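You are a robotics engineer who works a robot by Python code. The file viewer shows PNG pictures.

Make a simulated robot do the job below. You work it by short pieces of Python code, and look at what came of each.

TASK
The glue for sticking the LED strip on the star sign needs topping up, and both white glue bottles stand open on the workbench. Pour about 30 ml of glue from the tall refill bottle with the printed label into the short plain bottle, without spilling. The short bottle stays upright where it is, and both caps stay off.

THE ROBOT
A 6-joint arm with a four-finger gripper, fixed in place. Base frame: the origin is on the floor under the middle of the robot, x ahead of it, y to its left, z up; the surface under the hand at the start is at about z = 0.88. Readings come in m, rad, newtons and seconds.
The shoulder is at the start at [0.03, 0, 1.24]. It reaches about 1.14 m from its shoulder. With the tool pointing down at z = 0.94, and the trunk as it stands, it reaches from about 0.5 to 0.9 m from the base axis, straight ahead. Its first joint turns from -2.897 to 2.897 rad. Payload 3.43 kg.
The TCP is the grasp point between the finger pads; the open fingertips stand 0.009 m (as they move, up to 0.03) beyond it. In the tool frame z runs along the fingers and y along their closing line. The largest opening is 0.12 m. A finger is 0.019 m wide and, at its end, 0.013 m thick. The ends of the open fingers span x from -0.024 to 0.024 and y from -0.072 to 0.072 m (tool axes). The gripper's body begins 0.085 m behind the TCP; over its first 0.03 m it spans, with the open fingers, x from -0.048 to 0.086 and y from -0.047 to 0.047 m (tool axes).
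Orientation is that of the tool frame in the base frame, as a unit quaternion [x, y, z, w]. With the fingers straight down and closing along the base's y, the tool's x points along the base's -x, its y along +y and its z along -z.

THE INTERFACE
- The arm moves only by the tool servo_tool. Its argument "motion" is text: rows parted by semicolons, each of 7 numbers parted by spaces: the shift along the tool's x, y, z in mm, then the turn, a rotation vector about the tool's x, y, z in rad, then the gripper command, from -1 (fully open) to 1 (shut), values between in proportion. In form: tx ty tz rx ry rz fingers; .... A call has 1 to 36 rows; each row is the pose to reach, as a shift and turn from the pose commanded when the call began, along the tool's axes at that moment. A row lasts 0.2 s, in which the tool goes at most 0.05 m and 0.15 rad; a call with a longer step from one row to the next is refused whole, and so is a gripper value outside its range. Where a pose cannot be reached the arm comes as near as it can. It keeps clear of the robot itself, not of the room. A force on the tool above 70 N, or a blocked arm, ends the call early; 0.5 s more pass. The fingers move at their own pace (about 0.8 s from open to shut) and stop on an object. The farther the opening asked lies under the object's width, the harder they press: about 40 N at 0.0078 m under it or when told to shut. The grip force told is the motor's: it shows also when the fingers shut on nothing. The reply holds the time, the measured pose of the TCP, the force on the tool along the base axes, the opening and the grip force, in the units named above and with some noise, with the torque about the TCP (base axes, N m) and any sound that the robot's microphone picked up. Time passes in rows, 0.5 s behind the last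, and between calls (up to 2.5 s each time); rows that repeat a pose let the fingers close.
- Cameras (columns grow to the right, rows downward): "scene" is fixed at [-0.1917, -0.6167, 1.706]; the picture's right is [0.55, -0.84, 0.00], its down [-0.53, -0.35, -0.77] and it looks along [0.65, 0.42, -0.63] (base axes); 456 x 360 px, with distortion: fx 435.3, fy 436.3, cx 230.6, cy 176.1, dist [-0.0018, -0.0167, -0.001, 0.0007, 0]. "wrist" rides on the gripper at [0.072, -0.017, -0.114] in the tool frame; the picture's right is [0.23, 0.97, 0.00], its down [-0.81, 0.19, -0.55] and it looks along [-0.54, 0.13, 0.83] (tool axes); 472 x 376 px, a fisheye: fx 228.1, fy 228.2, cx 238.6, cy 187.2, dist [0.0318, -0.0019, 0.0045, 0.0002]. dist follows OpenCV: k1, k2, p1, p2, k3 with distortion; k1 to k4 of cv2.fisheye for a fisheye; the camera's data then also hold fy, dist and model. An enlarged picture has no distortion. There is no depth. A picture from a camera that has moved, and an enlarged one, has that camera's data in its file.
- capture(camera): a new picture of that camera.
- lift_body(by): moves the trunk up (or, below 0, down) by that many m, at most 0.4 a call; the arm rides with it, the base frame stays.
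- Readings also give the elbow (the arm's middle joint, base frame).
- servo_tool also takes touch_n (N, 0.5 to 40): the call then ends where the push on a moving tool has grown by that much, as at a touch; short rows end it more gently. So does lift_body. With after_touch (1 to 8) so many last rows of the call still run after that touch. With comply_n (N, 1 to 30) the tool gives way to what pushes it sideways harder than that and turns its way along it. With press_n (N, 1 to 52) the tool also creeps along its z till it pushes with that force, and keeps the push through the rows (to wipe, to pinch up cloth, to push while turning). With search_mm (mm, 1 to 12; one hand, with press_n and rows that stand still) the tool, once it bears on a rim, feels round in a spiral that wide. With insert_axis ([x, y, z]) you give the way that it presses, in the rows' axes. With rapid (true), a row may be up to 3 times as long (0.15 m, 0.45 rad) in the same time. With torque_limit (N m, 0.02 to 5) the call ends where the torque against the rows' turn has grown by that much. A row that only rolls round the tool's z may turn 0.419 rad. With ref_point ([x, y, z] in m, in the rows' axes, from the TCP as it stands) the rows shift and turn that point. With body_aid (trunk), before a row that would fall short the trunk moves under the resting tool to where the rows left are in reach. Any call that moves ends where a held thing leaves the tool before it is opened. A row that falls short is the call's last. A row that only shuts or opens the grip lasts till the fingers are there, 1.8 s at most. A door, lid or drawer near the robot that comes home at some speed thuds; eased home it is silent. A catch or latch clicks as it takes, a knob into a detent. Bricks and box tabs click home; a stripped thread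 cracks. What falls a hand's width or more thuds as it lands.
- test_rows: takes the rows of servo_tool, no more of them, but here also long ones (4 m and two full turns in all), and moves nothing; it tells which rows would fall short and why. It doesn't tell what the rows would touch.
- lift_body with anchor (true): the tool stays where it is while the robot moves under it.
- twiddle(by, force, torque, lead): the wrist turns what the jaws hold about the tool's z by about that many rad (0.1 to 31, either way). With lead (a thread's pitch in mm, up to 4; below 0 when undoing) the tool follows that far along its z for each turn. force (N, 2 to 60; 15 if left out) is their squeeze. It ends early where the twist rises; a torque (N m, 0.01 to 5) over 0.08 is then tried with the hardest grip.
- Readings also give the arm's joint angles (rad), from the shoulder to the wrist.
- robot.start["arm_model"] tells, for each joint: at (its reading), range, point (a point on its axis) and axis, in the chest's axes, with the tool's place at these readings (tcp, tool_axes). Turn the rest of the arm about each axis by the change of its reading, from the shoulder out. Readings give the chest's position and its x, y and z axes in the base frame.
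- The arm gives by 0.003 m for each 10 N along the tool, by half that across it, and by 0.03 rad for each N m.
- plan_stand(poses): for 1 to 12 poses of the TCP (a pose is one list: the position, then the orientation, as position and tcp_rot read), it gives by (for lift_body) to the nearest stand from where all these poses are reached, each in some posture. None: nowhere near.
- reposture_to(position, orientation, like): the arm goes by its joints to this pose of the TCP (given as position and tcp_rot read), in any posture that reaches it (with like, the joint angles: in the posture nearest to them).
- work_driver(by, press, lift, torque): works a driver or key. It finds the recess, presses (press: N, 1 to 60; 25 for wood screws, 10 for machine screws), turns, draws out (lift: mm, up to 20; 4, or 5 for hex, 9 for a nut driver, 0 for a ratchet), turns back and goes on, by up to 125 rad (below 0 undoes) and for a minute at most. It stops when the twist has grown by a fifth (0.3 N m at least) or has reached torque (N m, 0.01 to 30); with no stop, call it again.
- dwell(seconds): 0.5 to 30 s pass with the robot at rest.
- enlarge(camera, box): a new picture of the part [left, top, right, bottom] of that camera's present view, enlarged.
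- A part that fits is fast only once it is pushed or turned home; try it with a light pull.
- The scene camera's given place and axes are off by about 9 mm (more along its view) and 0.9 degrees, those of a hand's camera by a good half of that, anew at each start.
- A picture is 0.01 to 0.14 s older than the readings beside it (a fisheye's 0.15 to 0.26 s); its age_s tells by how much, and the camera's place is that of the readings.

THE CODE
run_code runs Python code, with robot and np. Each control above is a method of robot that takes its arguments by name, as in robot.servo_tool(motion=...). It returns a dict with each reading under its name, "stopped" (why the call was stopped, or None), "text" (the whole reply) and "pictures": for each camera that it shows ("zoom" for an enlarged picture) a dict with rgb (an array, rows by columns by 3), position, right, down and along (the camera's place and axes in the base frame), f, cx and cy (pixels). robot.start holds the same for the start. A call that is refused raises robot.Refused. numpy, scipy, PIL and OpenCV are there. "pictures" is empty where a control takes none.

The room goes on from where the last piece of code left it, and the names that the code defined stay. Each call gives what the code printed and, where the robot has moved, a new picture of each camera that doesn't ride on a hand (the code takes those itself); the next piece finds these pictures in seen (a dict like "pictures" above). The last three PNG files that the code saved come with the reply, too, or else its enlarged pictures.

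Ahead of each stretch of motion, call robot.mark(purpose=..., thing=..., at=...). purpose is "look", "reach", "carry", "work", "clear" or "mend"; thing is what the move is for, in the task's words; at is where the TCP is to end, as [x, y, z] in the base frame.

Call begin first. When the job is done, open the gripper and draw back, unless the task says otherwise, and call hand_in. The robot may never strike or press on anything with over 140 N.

Request:
begin()

```text
The code runs in /workdir/runs/start0.
clock: 0.0
position: [0.5909, -0.2914, 1.2179]
tcp_rot: [0.0, 1.0, 0.0, -0.001]
ft_force: [-0.1, -0.1, 1.0]
moment: [-0.02, 0.03, -0.03]
width: 0.1198
gripper_force: 0.1
joint angles: [0.483, 0.436, 0.0, 1.983, 0.0, 1.569, -0.483]
elbow: [0.1869, -0.0801, 1.6172]
trunk travel left (down, up): [-0.227, 0.313]
chest position: [0.0031, -0.0007, 1.2402]
chest axes: [[1.0, -0.0004, -0.0028], [0.0004, 1.0, 0.0007], [0.0028, -0.0007, 1.0]]
at 0 s; pictures: scene
```

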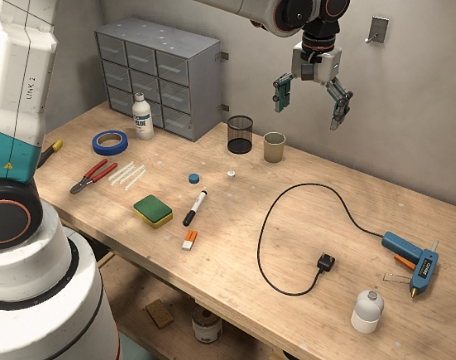

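```python
from PIL import Image
import json
s=robot.start
print({k:v for k,v in s.items() if k not in('pictures','text')})
for k,p in s['pictures'].items(): print(k,{a:b for a,b in p.items() if a!='rgb'})
z1=robot.enlarge(camera='scene',box=[108,82,178,150])
z2=robot.enlarge(camera='scene',box=[330,275,405,345])
w=robot.capture(camera='wrist')
for n,z in (('z1',z1),('z2',z2),('w',w)):
    for k,p in z['pictures'].items():
        print(n,k,p['rgb'].shape,{a:b for a,b in p.items() if a!='rgb'})
        Image.fromarray(p['rgb']).save(n+'.png')
```

```text
{'stopped': None, 'clock': 0.0, 'position': [0.5909, -0.2914, 1.2179], 'tcp_rot': [0.0, 1.0, 0.0, -0.001], 'ft_force': [-0.1, -0.1, 1.0], 'moment': [-0.02, 0.03, -0.03], 'width': 0.1198, 'gripper_force': 0.1, 'joint angles': [0.483, 0.436, 0.0, 1.983, 0.0, 1.569, -0.483], 'elbow': [0.1869, -0.0801, 1.6172], 'trunk travel left (down, up)': [-0.227, 0.313], 'chest position': [0.0031, -0.0007, 1.2402], 'chest axes': [[1.0, -0.0004, -0.0028], [0.0004, 1.0, 0.0007], [0.0028, -0.0007, 1.0]], 'arm_model': {'at': [0.48346, 0.43563, 0.0, 1.98217, 0.00087, 1.56923, -0.48311], 'range': [[-2.86234, 2.86234], [-0.90757, 1.46608], [0.0, 0.0], [0.48869, 2.9147], [-2.86234, 2.86234], [-2.00713, 2.00713], [-3.00197, 3.00197]], 'point': [[0.027, 0.0008, -0.1742], [0.0265, 0.0009, 0.0008], [0.0728, -0.0235, 0.1141], [0.1809, -0.0805, 0.3785], [0.4929, -0.2442, 0.2259], [0.5815, -0.2906, 0.2262], [0.5818, -0.2907, 0.1612]], 'axis': [[0.0028, -0.0007, -1.0], [0.0, 0.0, 0.0], [0.0, 0.0, 0.0], [0.0, 0.0, 0.0], [0.8854, -0.4648, 0.0028], [0.4648, 0.8854, 0.0015], [0.0047, -0.0008, -1.0]], 'slides': [False, False, False, False, False, False, False], 'tcp': [0.5826, -0.2908, -0.0168], 'tool_axes': [[-1.0, 0.0004, -0.0047], [0.0004, 1.0, -0.0008],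 [0.0047, -0.0008, -1.0]]}}
scene {'position': array([-0.1917, -0.6167,  1.706 ]), 'right': array([ 0.5473, -0.8369,  0.    ]), 'down': array([-0.5309, -0.3472, -0.7731]), 'along': array([ 0.647 ,  0.4231, -0.6343]), 'f': 435.3, 'cx': 230.6, 'cy': 176.1, 'fy': 436.3, 'dist': array([-0.0018, -0.0167, -0.001 ,  0.0007,  0.    ]), 'model': 'radial', 'age_s': 0.099}
wrist {'position': array([ 0.517 , -0.3089,  1.3314]), 'right': array([-0.2281,  0.9736,  0.0012]), 'down': array([0.8118, 0.1895, 0.5523]), 'along': array([ 0.5375,  0.1269, -0.8337]), 'f': 228.1, 'cx': 238.6, 'cy': 187.2, 'fy': 228.2, 'dist': array([ 0.0318, -0.0019,  0.0045,  0.0002]), 'model': 'fisheye', 'age_s': 0.241}
z1 zoom (360, 456, 3) {'position': array([-0.1917, -0.6167,  1.706 ]), 'right': array([ 0.5473, -0.8369,  0.    ]), 'down': array([-0.5309, -0.3472, -0.7731]), 'along': array([ 0.647 ,  0.4231, -0.6343]), 'f': 2307.5, 'cx': 692.5, 'cy': 497.5, 'age_s': 0.099}
z2 zoom (360, 456, 3) {'position': array([-0.1917, -0.6167,  1.706 ]), 'right': array([ 0.5473, -0.8369,  0.    ]), 'down': array([-0.5309, -0.3472, -0.7731]), 'along': array([ 0.647 ,  0.4231, -0.6343]), 'f': 2226.0, 'cx': -473.0, 'cy': -505.1, 'age_s': 0.099}
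w wrist (376, 472, 3) {'position': array([ 0.517 , -0.3089,  1.3314]), 'right': array([-0.2281,  0.9736,  0.0012]), 'down': array([0.8118, 0.1895, 0.5523]), 'along': array([ 0.5375,  0.1269, -0.8337]), 'f': 228.1, 'cx': 238.6, 'cy': 187.2, 'fy': 228.2, 'dist': array([ 0.0318, -0.0019,  0.0045,  0.0002]), 'model': 'fisheye', 'age_s': 0.241}
at 0 s; pictures: z1.png, z2.png, w.png
```

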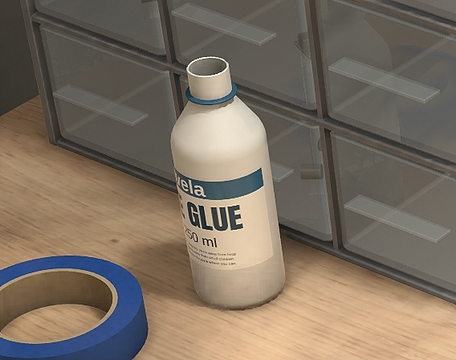

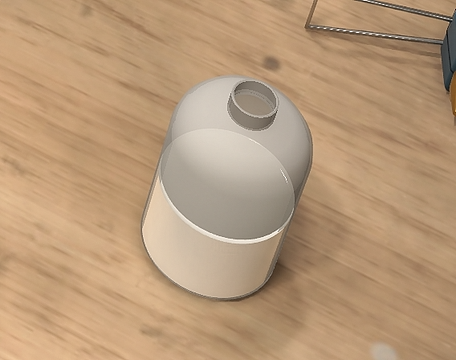

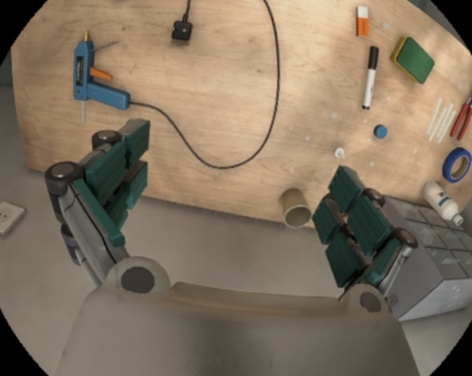

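```python
import cv2
from scipy.spatial.transform import Rotation as R
def ray(p,u,v):
    m=p.get('model'); fy=p.get('fy',p['f'])
    K=np.array([[p['f'],0,p['cx']],[0,fy,p['cy']],[0,0,1.]])
    pt=np.array([[[u,v]]],float)
    if m=='fisheye': x,y=cv2.fisheye.undistortPoints(pt,K,np.array(p['dist'],float))[0,0]
    elif m=='radial': x,y=cv2.undistortPoints(pt,K,np.array(p['dist'],float))[0,0]
    else: x,y=(u-p['cx'])/p['f'],(v-p['cy'])/fy
    d=np.array(p['right'])*x+np.array(p['down'])*y+np.array(p['along'])
    return np.array(p['position'],float),d/np.linalg.norm(d)
def onz(p,u,v,z):
    o,d=ray(p,u,v); return o+d*(z-o[2])/d[2]
def proj(p,P):
    P=np.atleast_2d(np.array(P,float))-np.array(p['position'])
    c=np.stack([P@p['right'],P@p['down'],P@p['along']],1)
    m=p.get('model'); fy=p.get('fy',p['f'])
    K=np.array([[p['f'],0,p['cx']],[0,fy,p['cy']],[0,0,1.]])
    if m=='fisheye': return cv2.fisheye.projectPoints(c[:,None,:],np.zeros(3),np.zeros(3),K,np.array(p['dist'],float))[0][:,0]
    if m=='radial': return cv2.projectPoints(c[:,None,:],np.zeros(3),np.zeros(3),K,np.array(p['dist'],float))[0][:,0]
    return np.stack([c[:,0]/c[:,2]*p['f']+p['cx'],c[:,1]/c[:,2]*fy+p['cy']],1)
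def tri(rays):
    A=np.zeros((3,3));b=np.zeros(3)
    for o,d in rays:
        M=np.eye(3)-np.outer(d,d);A+=M;b+=M@o
    P=np.linalg.solve(A,b)
    return P,[np.linalg.norm(np.cross(P-o,d)) for o,d in rays]
def zoom(cam,box,name=None,sc=2):
    p=robot.enlarge(camera=cam,box=[int(b) for b in box])['pictures']['zoom']
    if name: save(p,name,sc)
    return p
def save(p,name,sc=2):
    im=Image.fromarray(p['rgb'] if isinstance(p,dict) else p)
    im.resize((im.width*sc,im.height*sc),Image.BICUBIC).save(name+'.png')
S0=s['pictures']['scene'];W0=w['pictures']['wrist']
Z1=z1['pictures']['zoom'];Z2=z2['pictures']['zoom']
save(Z1,'a');save(Z2,'b')
WZ1=zoom('wrist',[400,160,471,240],'c')
print({a:b for a,b in WZ1.items() if a!='rgb'})
print(onz(Z1,243,283,.88),onz(Z2,209,248,.88))
```

```text
{'position': array([ 0.517 , -0.3089,  1.3314]), 'right': array([-0.2281,  0.9736,  0.0012]), 'down': array([0.8118, 0.1895, 0.5523]), 'along': array([ 0.5375,  0.1269, -0.8337]), 'f': 663.5, 'cx': -556.2, 'cy': 178.0, 'age_s': 0.241}
[0.67439776 0.29149596 0.88      ] [ 0.39384737 -0.57131186  0.88      ]
at 0 s; pictures: a.png, b.png, c.png
```

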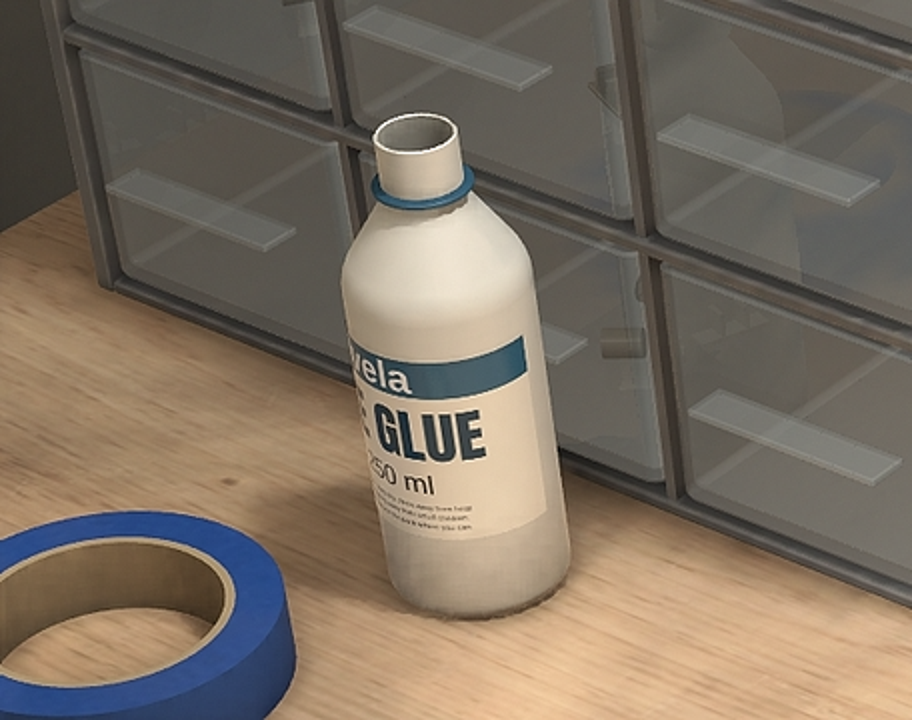

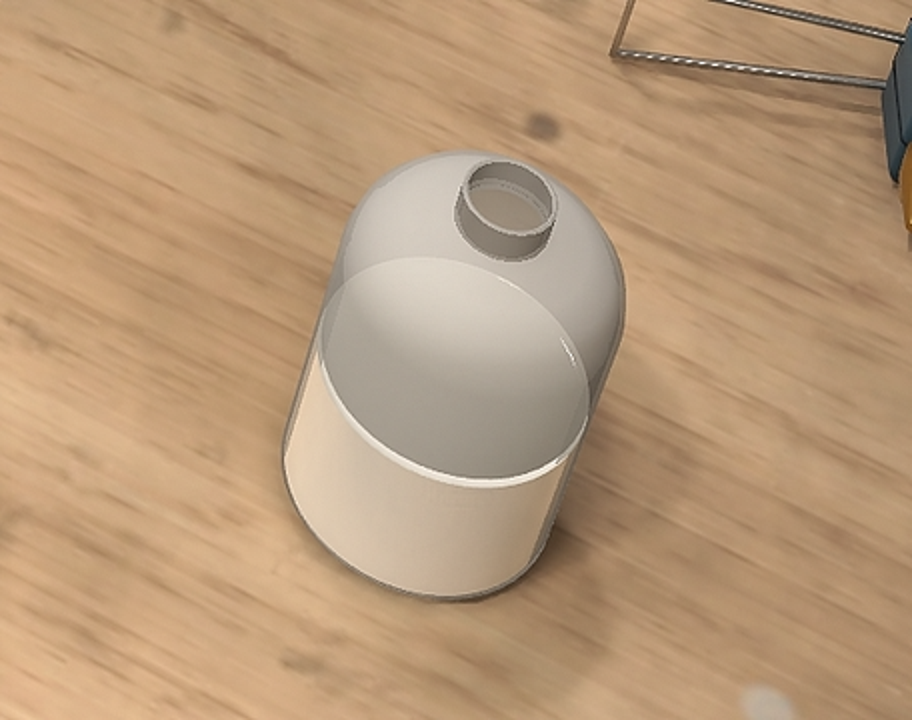

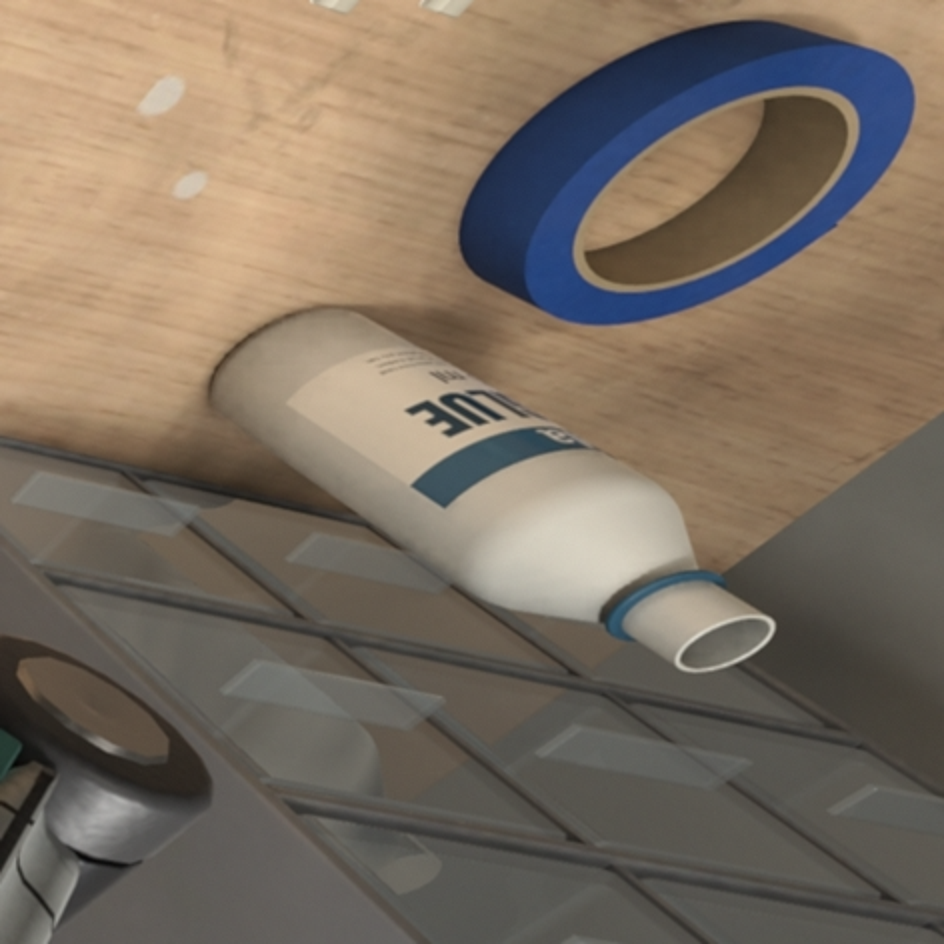

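```python
h=lambda u,v:((u+.5)/2-.5,(v+.5)/2-.5)
print('mouth',tri([ray(Z1,*h(416,133)),ray(WZ1,*h(725,643))]))
print('label corner',tri([ray(Z1,*h(526,371)),ray(WZ1,*h(411,485))]))
print('tape',tri([ray(Z1,*h(103,616)),ray(WZ1,*h(716,190))]))
for u,v in ((105,290),(675,503),(905,603)): print('cab',onz(Z1,*h(u,v),.88))
# tiles
def tiles(cam,W,H,w,hh,stepx,stepy):
    out=[]
    for y in range(0,H-hh+1,stepy):
        for x in range(0,W-w+1,stepx):
            try: out.append(zoom(cam,[x,y,x+w,y+hh]))
            except Exception as e: print(x,y,e)
    return out
ST=[zoom('scene',[x,y,x+114,y+90]) for y in (90,180,270) for x in (0,114,228,342)]
WT0=[zoom('wrist',[x,y,x+112,y+112]) for y in (0,110) for x in (20,130,240,350)]
A=zoom('scene',[30,20,250,200],'a');B=zoom('scene',[250,180,456,360],'b')
print(robot.capture(camera='scene')['text'])
```

```text
mouth (array([0.67289109, 0.29226307, 1.04223722]), [np.float64(0.00620305907985943), np.float64(0.006203059079859592)])
label corner (array([0.67727308, 0.26625549, 0.96810646]), [np.float64(0.007546445505740603), np.float64(0.00754644550574057)])
tape (array([0.57087911, 0.3537552 , 0.90764499]), [np.float64(0.008925836154655411), np.float64(0.008925836154655491)])
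cab [0.73062496 0.51701504 0.88      ]
cab [0.73549225 0.26498545 0.88      ]
cab [0.73108746 0.16748147 0.88      ]
taken
at 0 s; pictures: a.png, b.png
```

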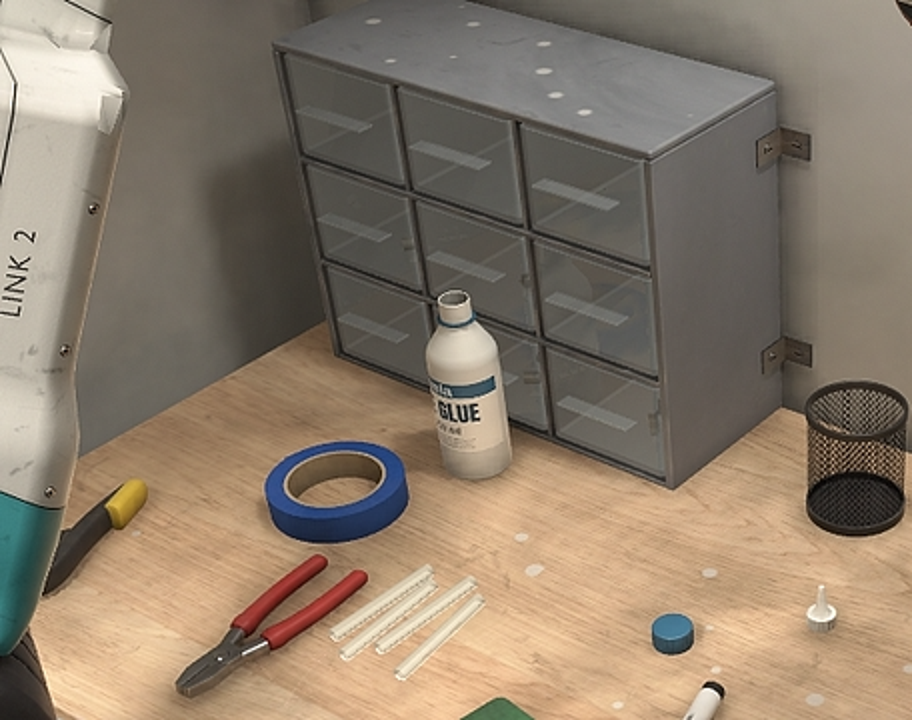

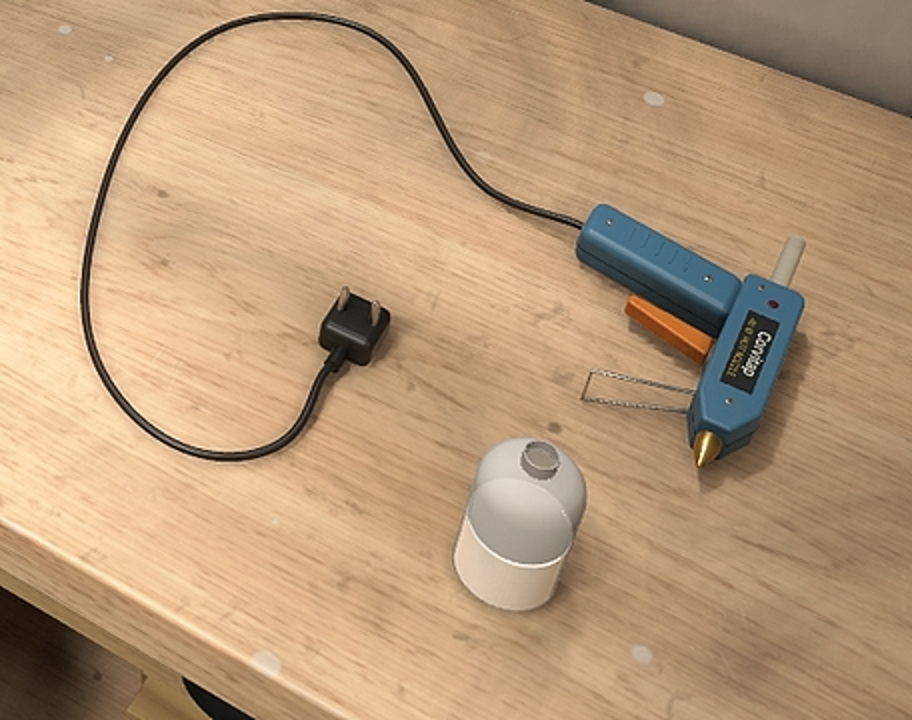

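```python
from scipy.optimize import least_squares
X0,X1,Y0,Y1,RES=0.26,0.92,-0.85,0.6,0.001
gx,gy=np.meshgrid(np.arange(X1,X0,-RES),np.arange(Y1,Y0,-RES),indexing='ij')
def pin(p,P):
    P=P-np.array(p['position']); z=P@p['along']
    return np.stack([P@p['right']/z*p['f']+p['cx'],P@p['down']/z*p['f']+p['cy']],-1),z
def ortho(ts,z=.88):
    P=np.stack([gx,gy,np.full_like(gx,z)],-1)
    out=np.zeros(gx.shape+(3,),np.uint8);best=np.zeros(gx.shape)
    for p in ts:
        uv,d=pin(p,P);H,W=p['rgb'].shape[:2]
        m=np.minimum(np.minimum(uv[...,0]+.5,W-.5-uv[...,0]),np.minimum(uv[...,1]+.5,H-.5-uv[...,1]));m[d<=0.01]=-1
        im=cv2.remap(p['rgb'],uv[...,0].astype('f4'),uv[...,1].astype('f4'),cv2.INTER_LINEAR,borderMode=cv2.BORDER_REPLICATE)
        k=m>best;out[k]=im[k];best[k]=m[k]
    return out
OS=ortho(ST);OW0=ortho(WT0)
Image.fromarray(np.vstack([OS,OW0])).save('a.png')
print(robot.start['text'])
```

```text
clock: 0.0
position: [0.5909, -0.2914, 1.2179]
tcp_rot: [0.0, 1.0, 0.0, -0.001]
ft_force: [-0.1, -0.1, 1.0]
moment: [-0.02, 0.03, -0.03]
width: 0.1198
gripper_force: 0.1
joint angles: [0.483, 0.436, 0.0, 1.983, 0.0, 1.569, -0.483]
elbow: [0.1869, -0.0801, 1.6172]
trunk travel left (down, up): [-0.227, 0.313]
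chest position: [0.0031, -0.0007, 1.2402]
chest axes: [[1.0, -0.0004, -0.0028], [0.0004, 1.0, 0.0007], [0.0028, -0.0007, 1.0]]
at 0 s; pictures: a.png
```

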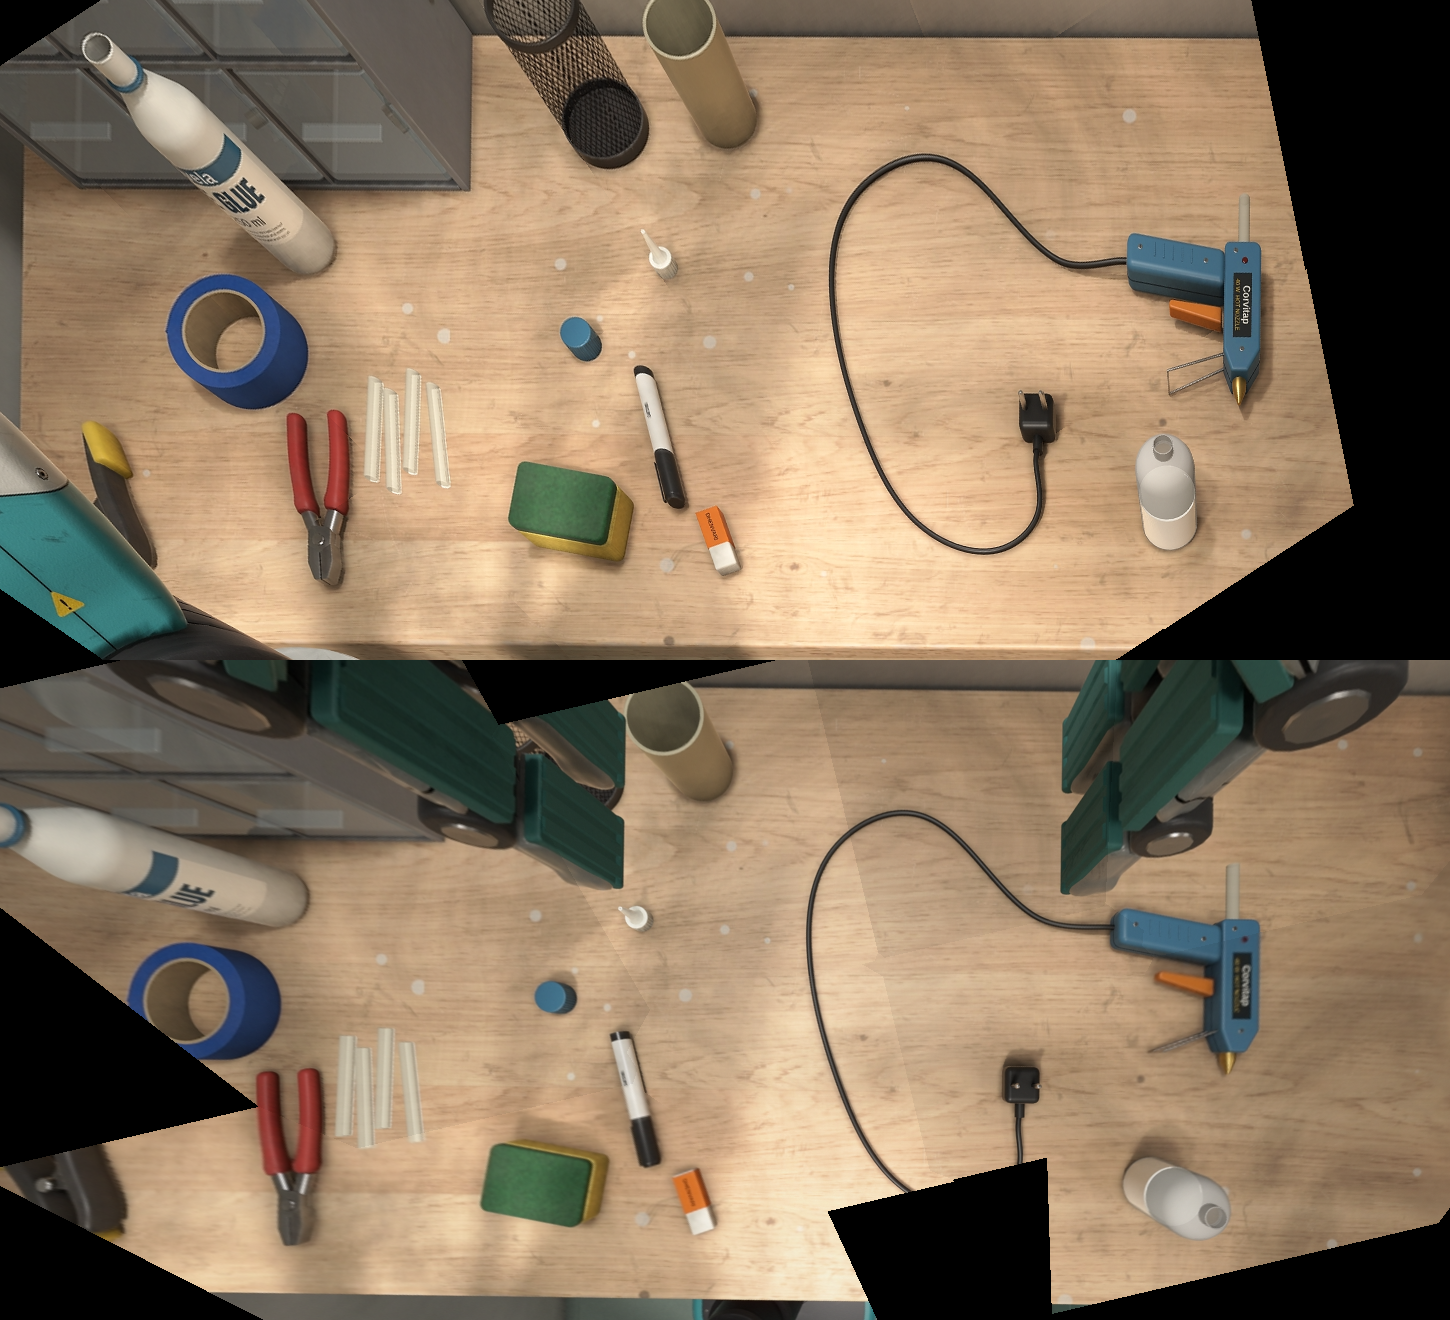

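```python
def hp(im):
    g=np.log(im[...,2].astype('f4')+im[...,1]+10)
    return cv2.GaussianBlur(g,(0,0),1.2)-cv2.GaussianBlur(g,(0,0),6)
def woodmask(im):
    f=im.astype('f4')+1
    m=(f[...,0]>95)&(f[...,0]/f[...,2]>1.12)&(f[...,0]/f[...,2]<2.0)&(f[...,0]/f[...,1]<1.45)
    return m
def match(Oa,Ob,rad=35,hw=20,step=24,thr=.72):
    a,b=hp(Oa),hp(Ob);ma,mb=woodmask(Oa),woodmask(Ob);out=[]
    for i in range(hw+rad+5,a.shape[0]-hw-rad-5,step):
        for j in range(hw+rad+5,a.shape[1]-hw-rad-5,step):
            if ma[i-hw-5:i+hw+6,j-hw-5:j+hw+6].mean()<.995: continue
            r=cv2.matchTemplate(b[i-hw-rad:i+hw+rad+1,j-hw-rad:j+hw+rad+1],a[i-hw:i+hw+1,j-hw:j+hw+1],cv2.TM_CCOEFF_NORMED)
            y,x=np.unravel_index(r.argmax(),r.shape)
            if r[y,x]<thr or min(x,y)==0 or max(x,y)==2*rad: continue
            dx=.5*(r[y,x-1]-r[y,x+1])/(r[y,x-1]-2*r[y,x]+r[y,x+1]);dy=.5*(r[y-1,x]-r[y+1,x])/(r[y-1,x]-2*r[y,x]+r[y+1,x])
            i2,j2=i+y-rad,j+x-rad
            if mb[i2-hw:i2+hw+1,j2-hw:j2+hw+1].mean()<.995: continue
            out.append((X1-i*RES,Y1-j*RES,X1-(i2+dy)*RES,Y1-(j2+dx)*RES,r[y,x]))
    return np.array(out)
M0=match(OS,OW0);print(len(M0))
def Rc(p): 
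    M=np.stack([p['right'],p['down'],p['along']],1);U,_,V=np.linalg.svd(M);return U@V
def iswrist(p): return np.linalg.norm(np.array(p['position'])-S0['position'])>.01
def fix(p,x=None):
    x=CAL if x is None else x
    e=x[6:12] if iswrist(p) else x[:6]
    M=Rc(p);q=dict(p);q['position']=np.array(p['position'])+M@e[:3];M2=M@R.from_rotvec(e[3:]).as_matrix()
    q['right'],q['down'],q['along']=M2.T;return q
def toc(p,xy,z):
    P=np.c_[xy,np.full(len(xy),z)]-p['position'];return P@Rc(p)
def top(p,c,z):
    d=c@Rc(p).T;return (p['position']+d*((z-p['position'][2])/d[:,2])[:,None])[:,:2]
PAIRS=[(S0,toc(S0,M0[:,:2],.88),W0,toc(W0,M0[:,2:4],.88))]
PTS=[[(Z1,h(416,133)),(WZ1,h(725,643))]]
SIG=np.array([.005,.005,.008,.009,.009,.009,.003,.003,.004,.005,.005,.005,.004])
def res(x):
    r=[x/SIG]
    for a,ca,b,cb in PAIRS:
        d=(top(fix(a,x),ca,.88+x[12])-top(fix(b,x),cb,.88+x[12])).ravel()/.0007
        r.append(np.sign(d)*np.sqrt(np.log1p(d*d)))
    for ob in PTS:
        rs=[ray(fix(p,x),*uv) for p,uv in ob];P,_=tri(rs)
        r+= [np.cross(P-o,d)/.0004 for o,d in rs]
    return np.concatenate(r)
def solve(x0):
    o=least_squares(res,x0,x_scale=SIG);C=np.linalg.inv(o.jac.T@o.jac)
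    print(np.round(o.x,4),'\n',np.round(np.sqrt(np.diag(C)),4),np.median(abs(o.fun[13:])));return o.x
CAL=solve(np.zeros(13))
print('mouth',tri([ray(fix(Z1),*h(416,133)),ray(fix(WZ1),*h(725,643))]))
print('label corner',tri([ray(fix(Z1),*h(526,371)),ray(fix(WZ1),*h(411,485))]))
print('tape',tri([ray(fix(Z1),*h(103,616)),ray(fix(WZ1),*h(716,190))]))
ca=toc(S0,np.array([[X1-.445,Y1-1.163]]),.88)[0];cb=toc(W0,np.array([[X1-.558,Y1-1.215]]),.88)[0]
un=lambda v:v/np.linalg.norm(v)
print('short mouth',tri([(fix(S0)['position'],un(Rc(fix(S0))@ca)),(fix(W0)['position'],un(Rc(fix(W0))@cb))]))
OS=ortho([fix(p) for p in ST],.88+CAL[12]);OW0=ortho([fix(p) for p in WT0],.88+CAL[12])
Image.fromarray((OS//2+OW0//2)).save('a.png')
```

```text
374
[-0.009  -0.0043  0.0075  0.0055 -0.005  -0.0006 -0.0036 -0.0006 -0.0002
 -0.002   0.0048 -0.0041 -0.0005] 
 [0.0034 0.0024 0.0066 0.0004 0.003  0.0024 0.0027 0.0027 0.003  0.0006
 0.0021 0.0032 0.0033] 0.13898456634101297
mouth (array([0.67842955, 0.3172479 , 1.03732668]), [np.float64(1.1500685398469857e-05), np.float64(1.1500685398548335e-05)])
label corner (array([0.68255555, 0.28940717, 0.96228818]), [np.float64(0.0002114395191169141), np.float64(0.0002114395191169454)])
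tape (array([0.57094013, 0.37124462, 0.90564078]), [np.float64(0.0009789469225789378), np.float64(0.0009789469225791124)])
short mouth (array([ 0.39896828, -0.55069621,  0.97988318]), [np.float64(0.0003570699578564205), np.float64(0.0003570699578563996)])
at 0 s; pictures: a.png
```

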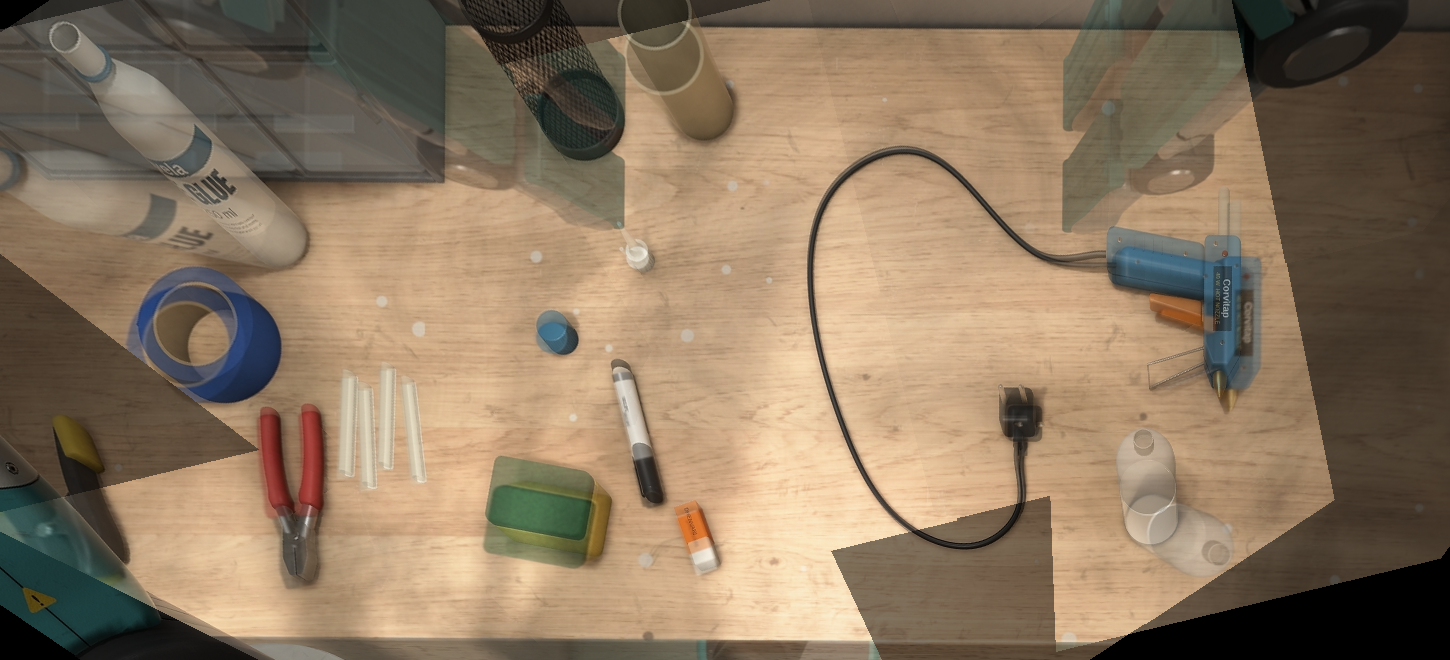

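```python
ZT=.88+CAL[12]
def circ(c,r,n=(0,0,1),N=90):
    n=un(np.array(n,float));a=un(np.cross(n,[.3,.9,.1]));b=np.cross(n,a);t=np.linspace(0,2*np.pi,N)
    return np.array(c)+r*(np.outer(np.cos(t),a)+np.outer(np.sin(t),b))
def overlay(p,curves,name,sc=3,crop=None):
    im=cv2.resize(p['rgb'],None,fx=sc,fy=sc,interpolation=cv2.INTER_CUBIC);q=fix(p)
    for C in curves:
        for u,v in proj(q,C): cv2.circle(im,(int(round(((u+.5)*sc-.5)*16)),int(round(((v+.5)*sc-.5)*16))),12,(255,0,0),-1,cv2.LINE_AA,4)
    if crop: im=im[crop[1]*sc:crop[3]*sc,crop[0]*sc:crop[2]*sc]
    Image.fromarray(im).save(name+'.png')
def sil(p,uv,c):
    o,d=ray(fix(p),*uv);t=((np.array(c[:2])-o[:2])@d[:2])/(d[:2]@d[:2]);P=o+t*d
    e=P[:2]-c[:2];return round(1000*(d[0]*e[1]-d[1]*e[0])/np.linalg.norm(d[:2]),1),round(1000*(P[2]-ZT),1)
TB=np.array([.6784,.3172]);SB=np.array([.399,-.5505])
for uv in((373,138),(458,128),(342,275),(533,262),(384,560),(570,545),(371,188),(474,175)):print(uv,sil(Z1,h(*uv),TB))
for uv in((463,185),(557,210),(283,445),(549,535),(343,240),(622,320)):print(uv,sil(Z2,h(*uv),SB))
TP=[(.003,.0265),(.112,.0265),(.138,.014),(.158,.0115)]
SP=[(.003,.028),(.048,.027),(.08,.028),(.092,.0096),(.1005,.0096)]
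overlay(Z1,[circ([*TB,ZT+z],r) for z,r in TP],'a',crop=(130,30,330,330))
overlay(Z2,[circ([*SB,ZT+z],r) for z,r in SP],'b',crop=(110,50,350,330))
overlay(WT0[0],[circ([*SB,ZT+z],r,N=40) for z,r in SP],'c',sc=2)
```

```text
(373, 138) (np.float64(12.7), np.float64(157.8))
(458, 128) (np.float64(-12.4), np.float64(157.9))
(342, 275) (np.float64(28.2), np.float64(113.5))
(533, 262) (np.float64(-29.0), np.float64(110.3))
(384, 560) (np.float64(29.8), np.float64(10.4))
(570, 545) (np.float64(-28.6), np.float64(7.0))
(371, 188) (np.float64(15.6), np.float64(141.4))
(474, 175) (np.float64(-15.1), np.float64(141.8))
(463, 185) (np.float64(8.6), np.float64(99.9))
(557, 210) (np.float64(-8.8), np.float64(103.3))
(283, 445) (np.float64(26.5), np.float64(-0.0))
(549, 535) (np.float64(-27.5), np.float64(7.3))
(343, 240) (np.float64(26.7), np.float64(71.5))
(622, 320) (np.float64(-26.3), np.float64(80.8))
at 0 s; pictures: a.png, b.png, c.png
```

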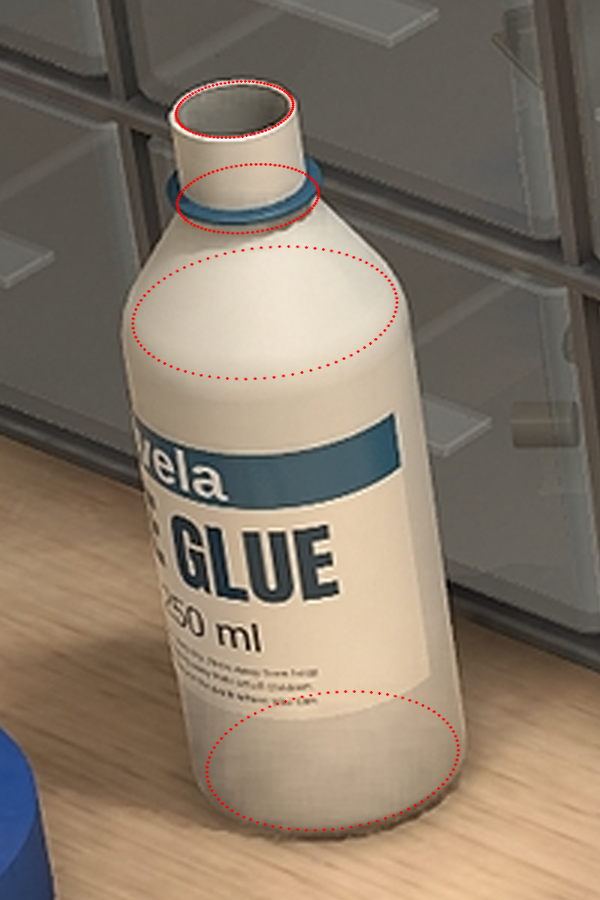

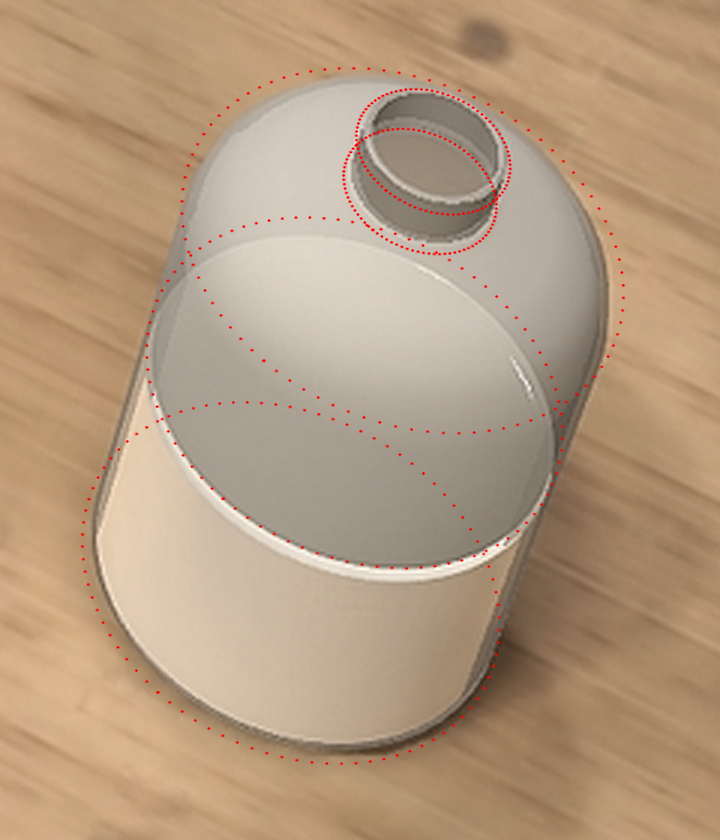

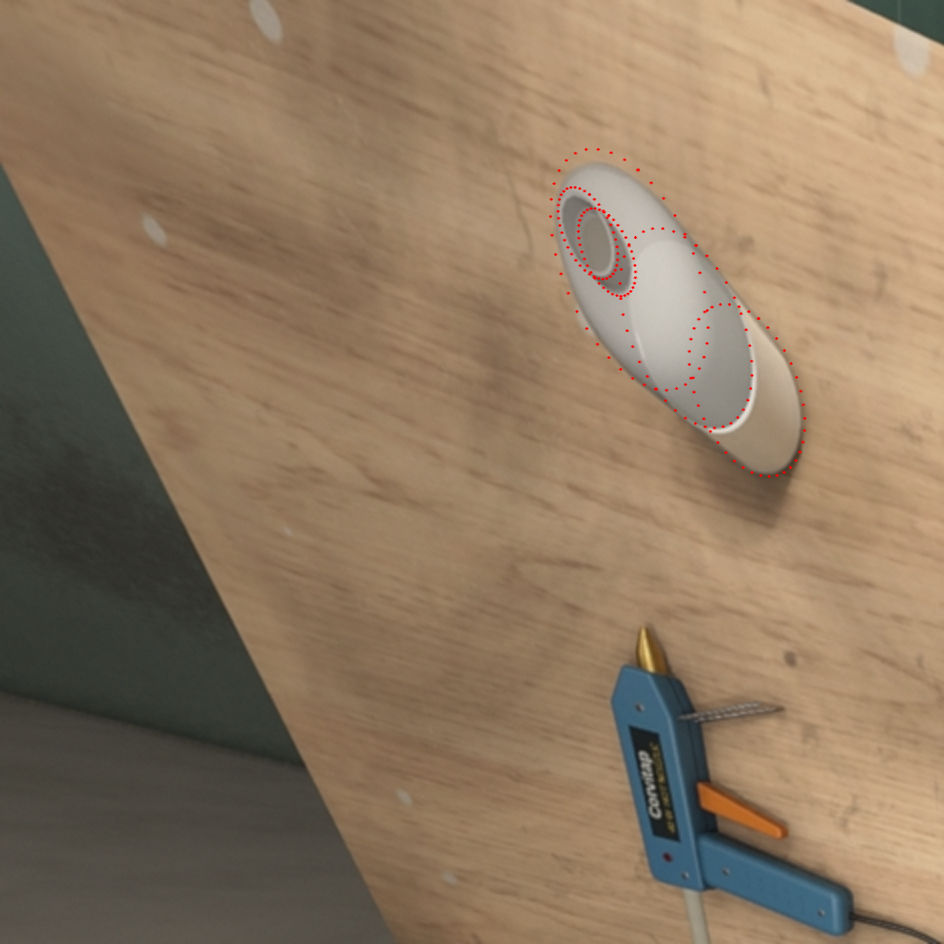

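```python
def toolR(az,pitch):
    a,p=np.radians(az),np.radians(pitch)
    z=np.array([np.cos(a)*np.cos(p),np.sin(a)*np.cos(p),-np.sin(p)]);y=np.array([np.sin(a),-np.cos(a),0])
    return R.from_matrix(np.stack([np.cross(y,z),y,z],1))
CP=np.array(s['position']);CR=R.from_quat(s['tcp_rot'])
def rows(poses,P0=None,R0=None):
    P0=CP if P0 is None else P0;R0=CR if R0 is None else R0
    return '; '.join(' '.join('%.5f'%v for v in [*(R0.inv().apply(P-P0)*1000),*(R0.inv()*Q).as_rotvec(),g]) for P,Q,g in poses)
def steps(poses):
    L=[(CP,CR,0)]+list(poses)
    return max(np.linalg.norm(b[0]-a[0]) for a,b in zip(L,L[1:])),max((a[1].inv()*b[1]).magnitude() for a,b in zip(L,L[1:]))
LOG=[]
def go(poses,**k):
    global CP,CR,last
    last=robot.servo_tool(motion=rows(poses),**k);LOG.append(last)
    if last['stopped']: CP=np.array(last['position']);CR=R.from_quat(last['tcp_rot']);print('STOPPED',last['stopped'])
    else: CP,CR=np.array(poses[-1][0]),poses[-1][1]
    return last
def ease(n,a=.25):
    t=(np.arange(n)+.5)/n;v=np.minimum(1,np.minimum(t,1-t)/a);return np.cumsum(v)/v.sum()
def ik(P,Q,zs=1.241):
    M=Q.as_matrix();Wc=P-.243*M[:,2];d=Wc-np.array([.03,0,zs]);az=np.arctan2(d[1],d[0]);r=np.hypot(*d[:2]);D=np.linalg.norm(d)
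    L1,L2=.416,.477;el=np.arctan2(d[2],r)
    q2=np.pi/2-el-np.arccos((D*D+L1*L1-L2*L2)/(2*D*L1));fp=-el+np.arccos((D*D+L2*L2-L1*L1)/(2*D*L2))-.325
    F=R.from_euler('ZY',[az,fp]).as_matrix();T=F.T@M@R.from_euler('y',np.pi/2).as_matrix().T
    return np.round([-az,q2,fp,*R.from_matrix(T).as_euler('XYX')],2),np.round(Wc,3)
AL=17;RG=toolR(0,AL);PG=np.array([*TB,ZT+.072]);PP=PG-RG.apply([0,0,.10])
rv=(RG*CR.inv()).as_rotvec()
if R.from_rotvec(rv/2).apply([0,0,-1])[1]>0: rv=rv-2*np.pi*un(rv)
path=[]
for t in ease(30,.22):
    P=(1-t)**2*CP+2*t*(1-t)*np.array([.55,.16,1.12])+t*t*PP
    path.append((P,R.from_rotvec(rv*t)*CR,-1))
print(steps(path),ik(CP,CR))
for p in path[2::3]: print(np.round(p[0],3),*ik(p[0],p[1]))
print(robot.test_rows(motion=rows(path+[(PG,RG,-1)]))['text'])
print('handle',tri([ray(fix(Z1),*h(877,482)),ray(fix(WZ1),*h(15,500))]))
A=zoom('scene',[220,0,400,140],'a');B=zoom('scene',[0,0,456,360],'b')
```

```text
(np.float64(0.035731472128753355), 0.13411715080008205) (array([ 0.48,  0.45,  0.  , -0.  ,  1.57, -0.48]), array([ 0.591, -0.291,  1.461]))
[ 0.589 -0.265  1.212] [ 0.42  0.41  0.03 -0.05  1.51 -0.5 ] [ 0.589 -0.252  1.455]
[ 0.582 -0.19   1.195] [ 0.25  0.32  0.12 -0.2   1.38 -0.51] [ 0.575 -0.139  1.432]
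[ 0.575 -0.089  1.168] [-0.02  0.27  0.24 -0.46  1.23 -0.47] [0.543 0.012 1.387]
[0.571 0.004 1.139] [-0.28  0.31  0.38 -0.73  1.15 -0.4 ] [0.5   0.137 1.33 ]
[0.568 0.086 1.11 ] [-0.5   0.41  0.52 -0.99  1.12 -0.36] [0.452 0.231 1.267]
[0.569 0.16  1.079] [-0.66  0.54  0.66 -1.24  1.09 -0.37] [0.407 0.293 1.202]
[0.571 0.223 1.046] [-0.76  0.67  0.78 -1.51  1.05 -0.41] [0.371 0.323 1.141]
[0.576 0.277 1.013] [-0.8   0.78  0.89 -1.8   0.98 -0.48] [0.351 0.328 1.089]
[0.581 0.308 0.989] [-0.79  0.85  0.95 -2.02  0.92 -0.53] [0.349 0.321 1.06 ]
[0.583 0.317 0.981] [-0.78  0.87  0.96 -2.1   0.89 -0.54] [0.35  0.317 1.052]
would fall short: row 20, 21, 22, 23, 24, 25, 26, 27, 28, 29, 30, 31 (row 20: joint 3 at its end (1 is at the shoulder); short by 0.006 m and 0.035 rad; the last pose is in reach with the trunk moved by -0.1 m; with body_aid the robot looks for a place from which the rows are in reach)
handle (array([0.74315105, 0.20515529, 0.9211483 ]), [np.float64(0.0020357521888848956), np.float64(0.0020357521888848015)])
at 0 s; pictures: scene, a.png, b.png
```

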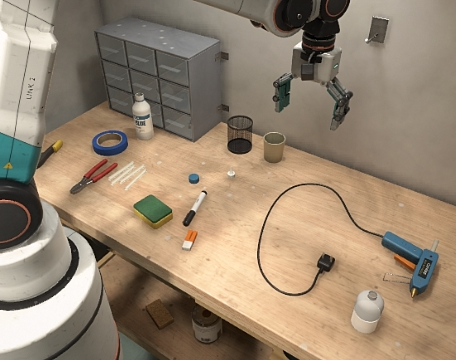

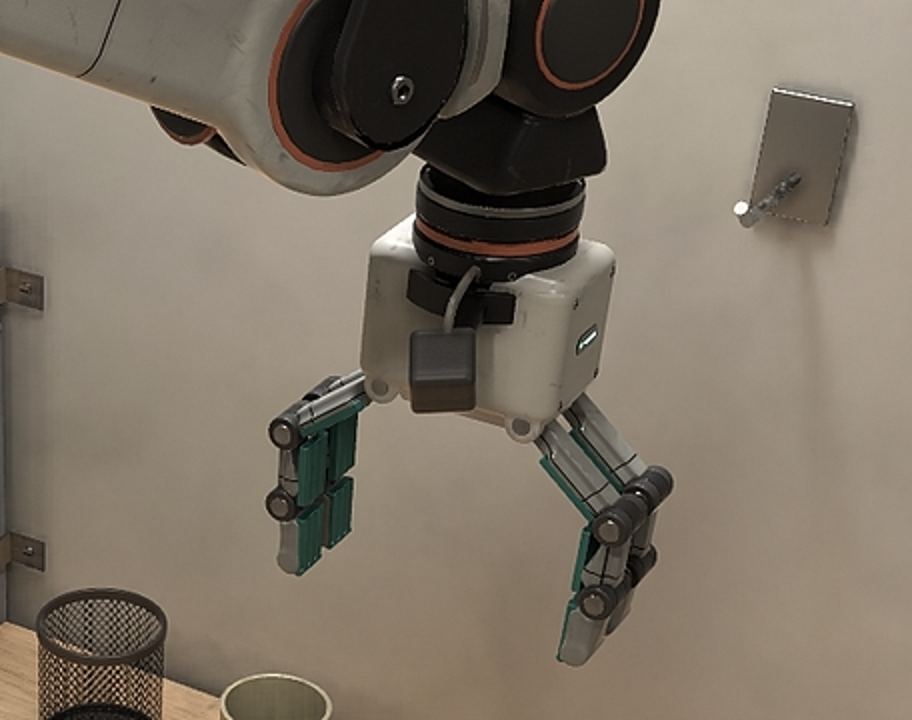

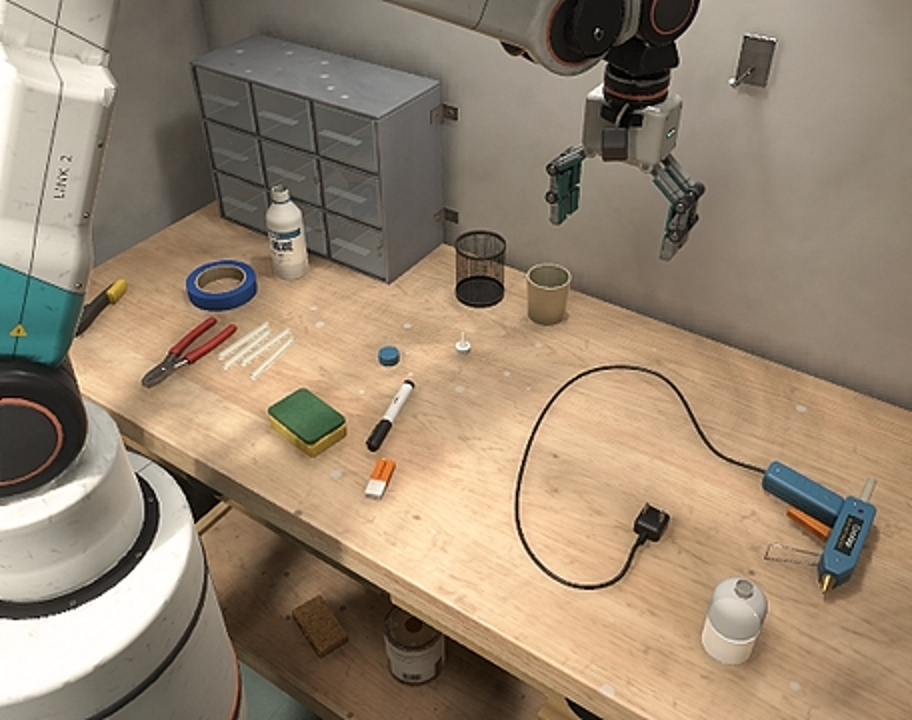

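```python
def ik(P,Q,zs=1.241):
    M=Q.as_matrix();Wc=P-.243*M[:,2];d=Wc-np.array([.03,0,zs]);az=np.arctan2(d[1],d[0]);r=np.hypot(*d[:2])-.1;D=np.hypot(r,d[2])
    L1,L2=.416,.384;el=np.arctan2(d[2],r)
    q2=np.pi/2-el-np.arccos((D*D+L1*L1-L2*L2)/(2*D*L1));q4=np.pi/2-el+np.arccos((D*D+L2*L2-L1*L1)/(2*D*L2))
    F=R.from_euler('Z',az).as_matrix();T=F.T@M@R.from_euler('y',np.pi/2).as_matrix().T
    return np.round([-az,q2,q4,*R.from_matrix(T).as_euler('XYX')],2),np.round(Wc,3)
print(ik(CP,CR))
SM=np.array([.399,-.5505,ZT+.101])
def pourpose(th,lip,taz=-88,paz=198,mouth_t=None):
    mouth_t=RG.inv().apply([0,0,.086]) if mouth_t is None else mouth_t
    d=np.array([np.cos(np.radians(paz)),np.sin(np.radians(paz)),0]);T=R.from_rotvec(np.cross([0,0,1],d)*np.radians(th))
    Q=T*toolR(taz,AL);return lip-T.apply(d*.0125)-Q.apply(mouth_t),Q
PS=[(PP,RG),(PG,RG)]+[pourpose(t,SM+[0,0,.008]) for t in (0,40,70,85,100)]
for P,Q in PS: print(np.round(P,3),*ik(P,Q,1.241-.16))
print(robot.plan_stand(poses=[[*map(float,P),*map(float,Q.as_quat())] for P,Q in PS])['text'])
P0=CP-[0,0,.16]
for t in ease(30,.22)[2::3]:
    P=(1-t)**2*P0+2*t*(1-t)*np.array([.57,.16,1.06])+t*t*PP
    print(np.round(P,3),*ik(P,R.from_rotvec(rv*t)*CR,1.081))
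```

```text
(array([ 0.48,  0.45,  1.99, -0.  ,  1.57, -0.48]), array([ 0.591, -0.291,  1.461]))
[0.583 0.317 0.981] [-0.78  0.62  2.85 -1.16  0.82 -1.86] [0.35  0.317 1.052]
[0.678 0.317 0.952] [-0.65  0.76  2.78 -1.1   0.71 -1.94] [0.446 0.317 1.023]
[ 0.411 -0.547  0.903] [ 0.7   0.86  2.96 -1.18  0.87 -1.83] [ 0.403 -0.314  0.974]
[ 0.461 -0.53   0.931] [ 0.72  0.72  2.85 -0.89  0.68 -1.4 ] [ 0.395 -0.317  1.026]
[ 0.48  -0.524  0.971] [ 0.77  0.63  2.81 -0.66  0.46 -1.13] [ 0.368 -0.326  1.055]
[ 0.482 -0.524  0.994] [ 0.8   0.59  2.8  -0.51  0.34 -1.04] [ 0.35  -0.331  1.064]
[ 0.477 -0.525  1.016] [ 0.84  0.58  2.81 -0.3   0.22 -1.01] [ 0.331 -0.338  1.067]
by: -0.2
[ 0.59  -0.265  1.058] [ 0.42  0.41  2.01 -0.05  1.55 -0.5 ] [ 0.59  -0.252  1.301]
[ 0.586 -0.19   1.057] [ 0.25  0.31  2.06 -0.2   1.49 -0.53] [ 0.579 -0.139  1.295]
[ 0.583 -0.089  1.054] [-0.02  0.24  2.15 -0.43  1.45 -0.58] [0.551 0.012 1.273]
[0.58  0.004 1.048] [-0.28  0.25  2.26 -0.66  1.44 -0.66] [0.51  0.137 1.239]
[0.578 0.086 1.04 ] [-0.49  0.31  2.39 -0.86  1.43 -0.8 ] [0.462 0.231 1.197]
[0.578 0.16  1.028] [-0.65  0.4   2.52 -1.03  1.37 -1.  ] [0.416 0.293 1.152]
[0.579 0.223 1.015] [-0.75  0.49  2.65 -1.14  1.24 -1.25] [0.379 0.323 1.11 ]
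[0.58  0.277 0.998] [-0.79  0.56  2.77 -1.2   1.05 -1.54] [0.356 0.328 1.075]
[0.582 0.308 0.985] [-0.79  0.61  2.83 -1.18  0.88 -1.77] [0.35  0.321 1.057]
[0.583 0.317 0.981] [-0.78  0.62  2.85 -1.16  0.82 -1.86] [0.35  0.317 1.052]
at 0 s; pictures: scene
```

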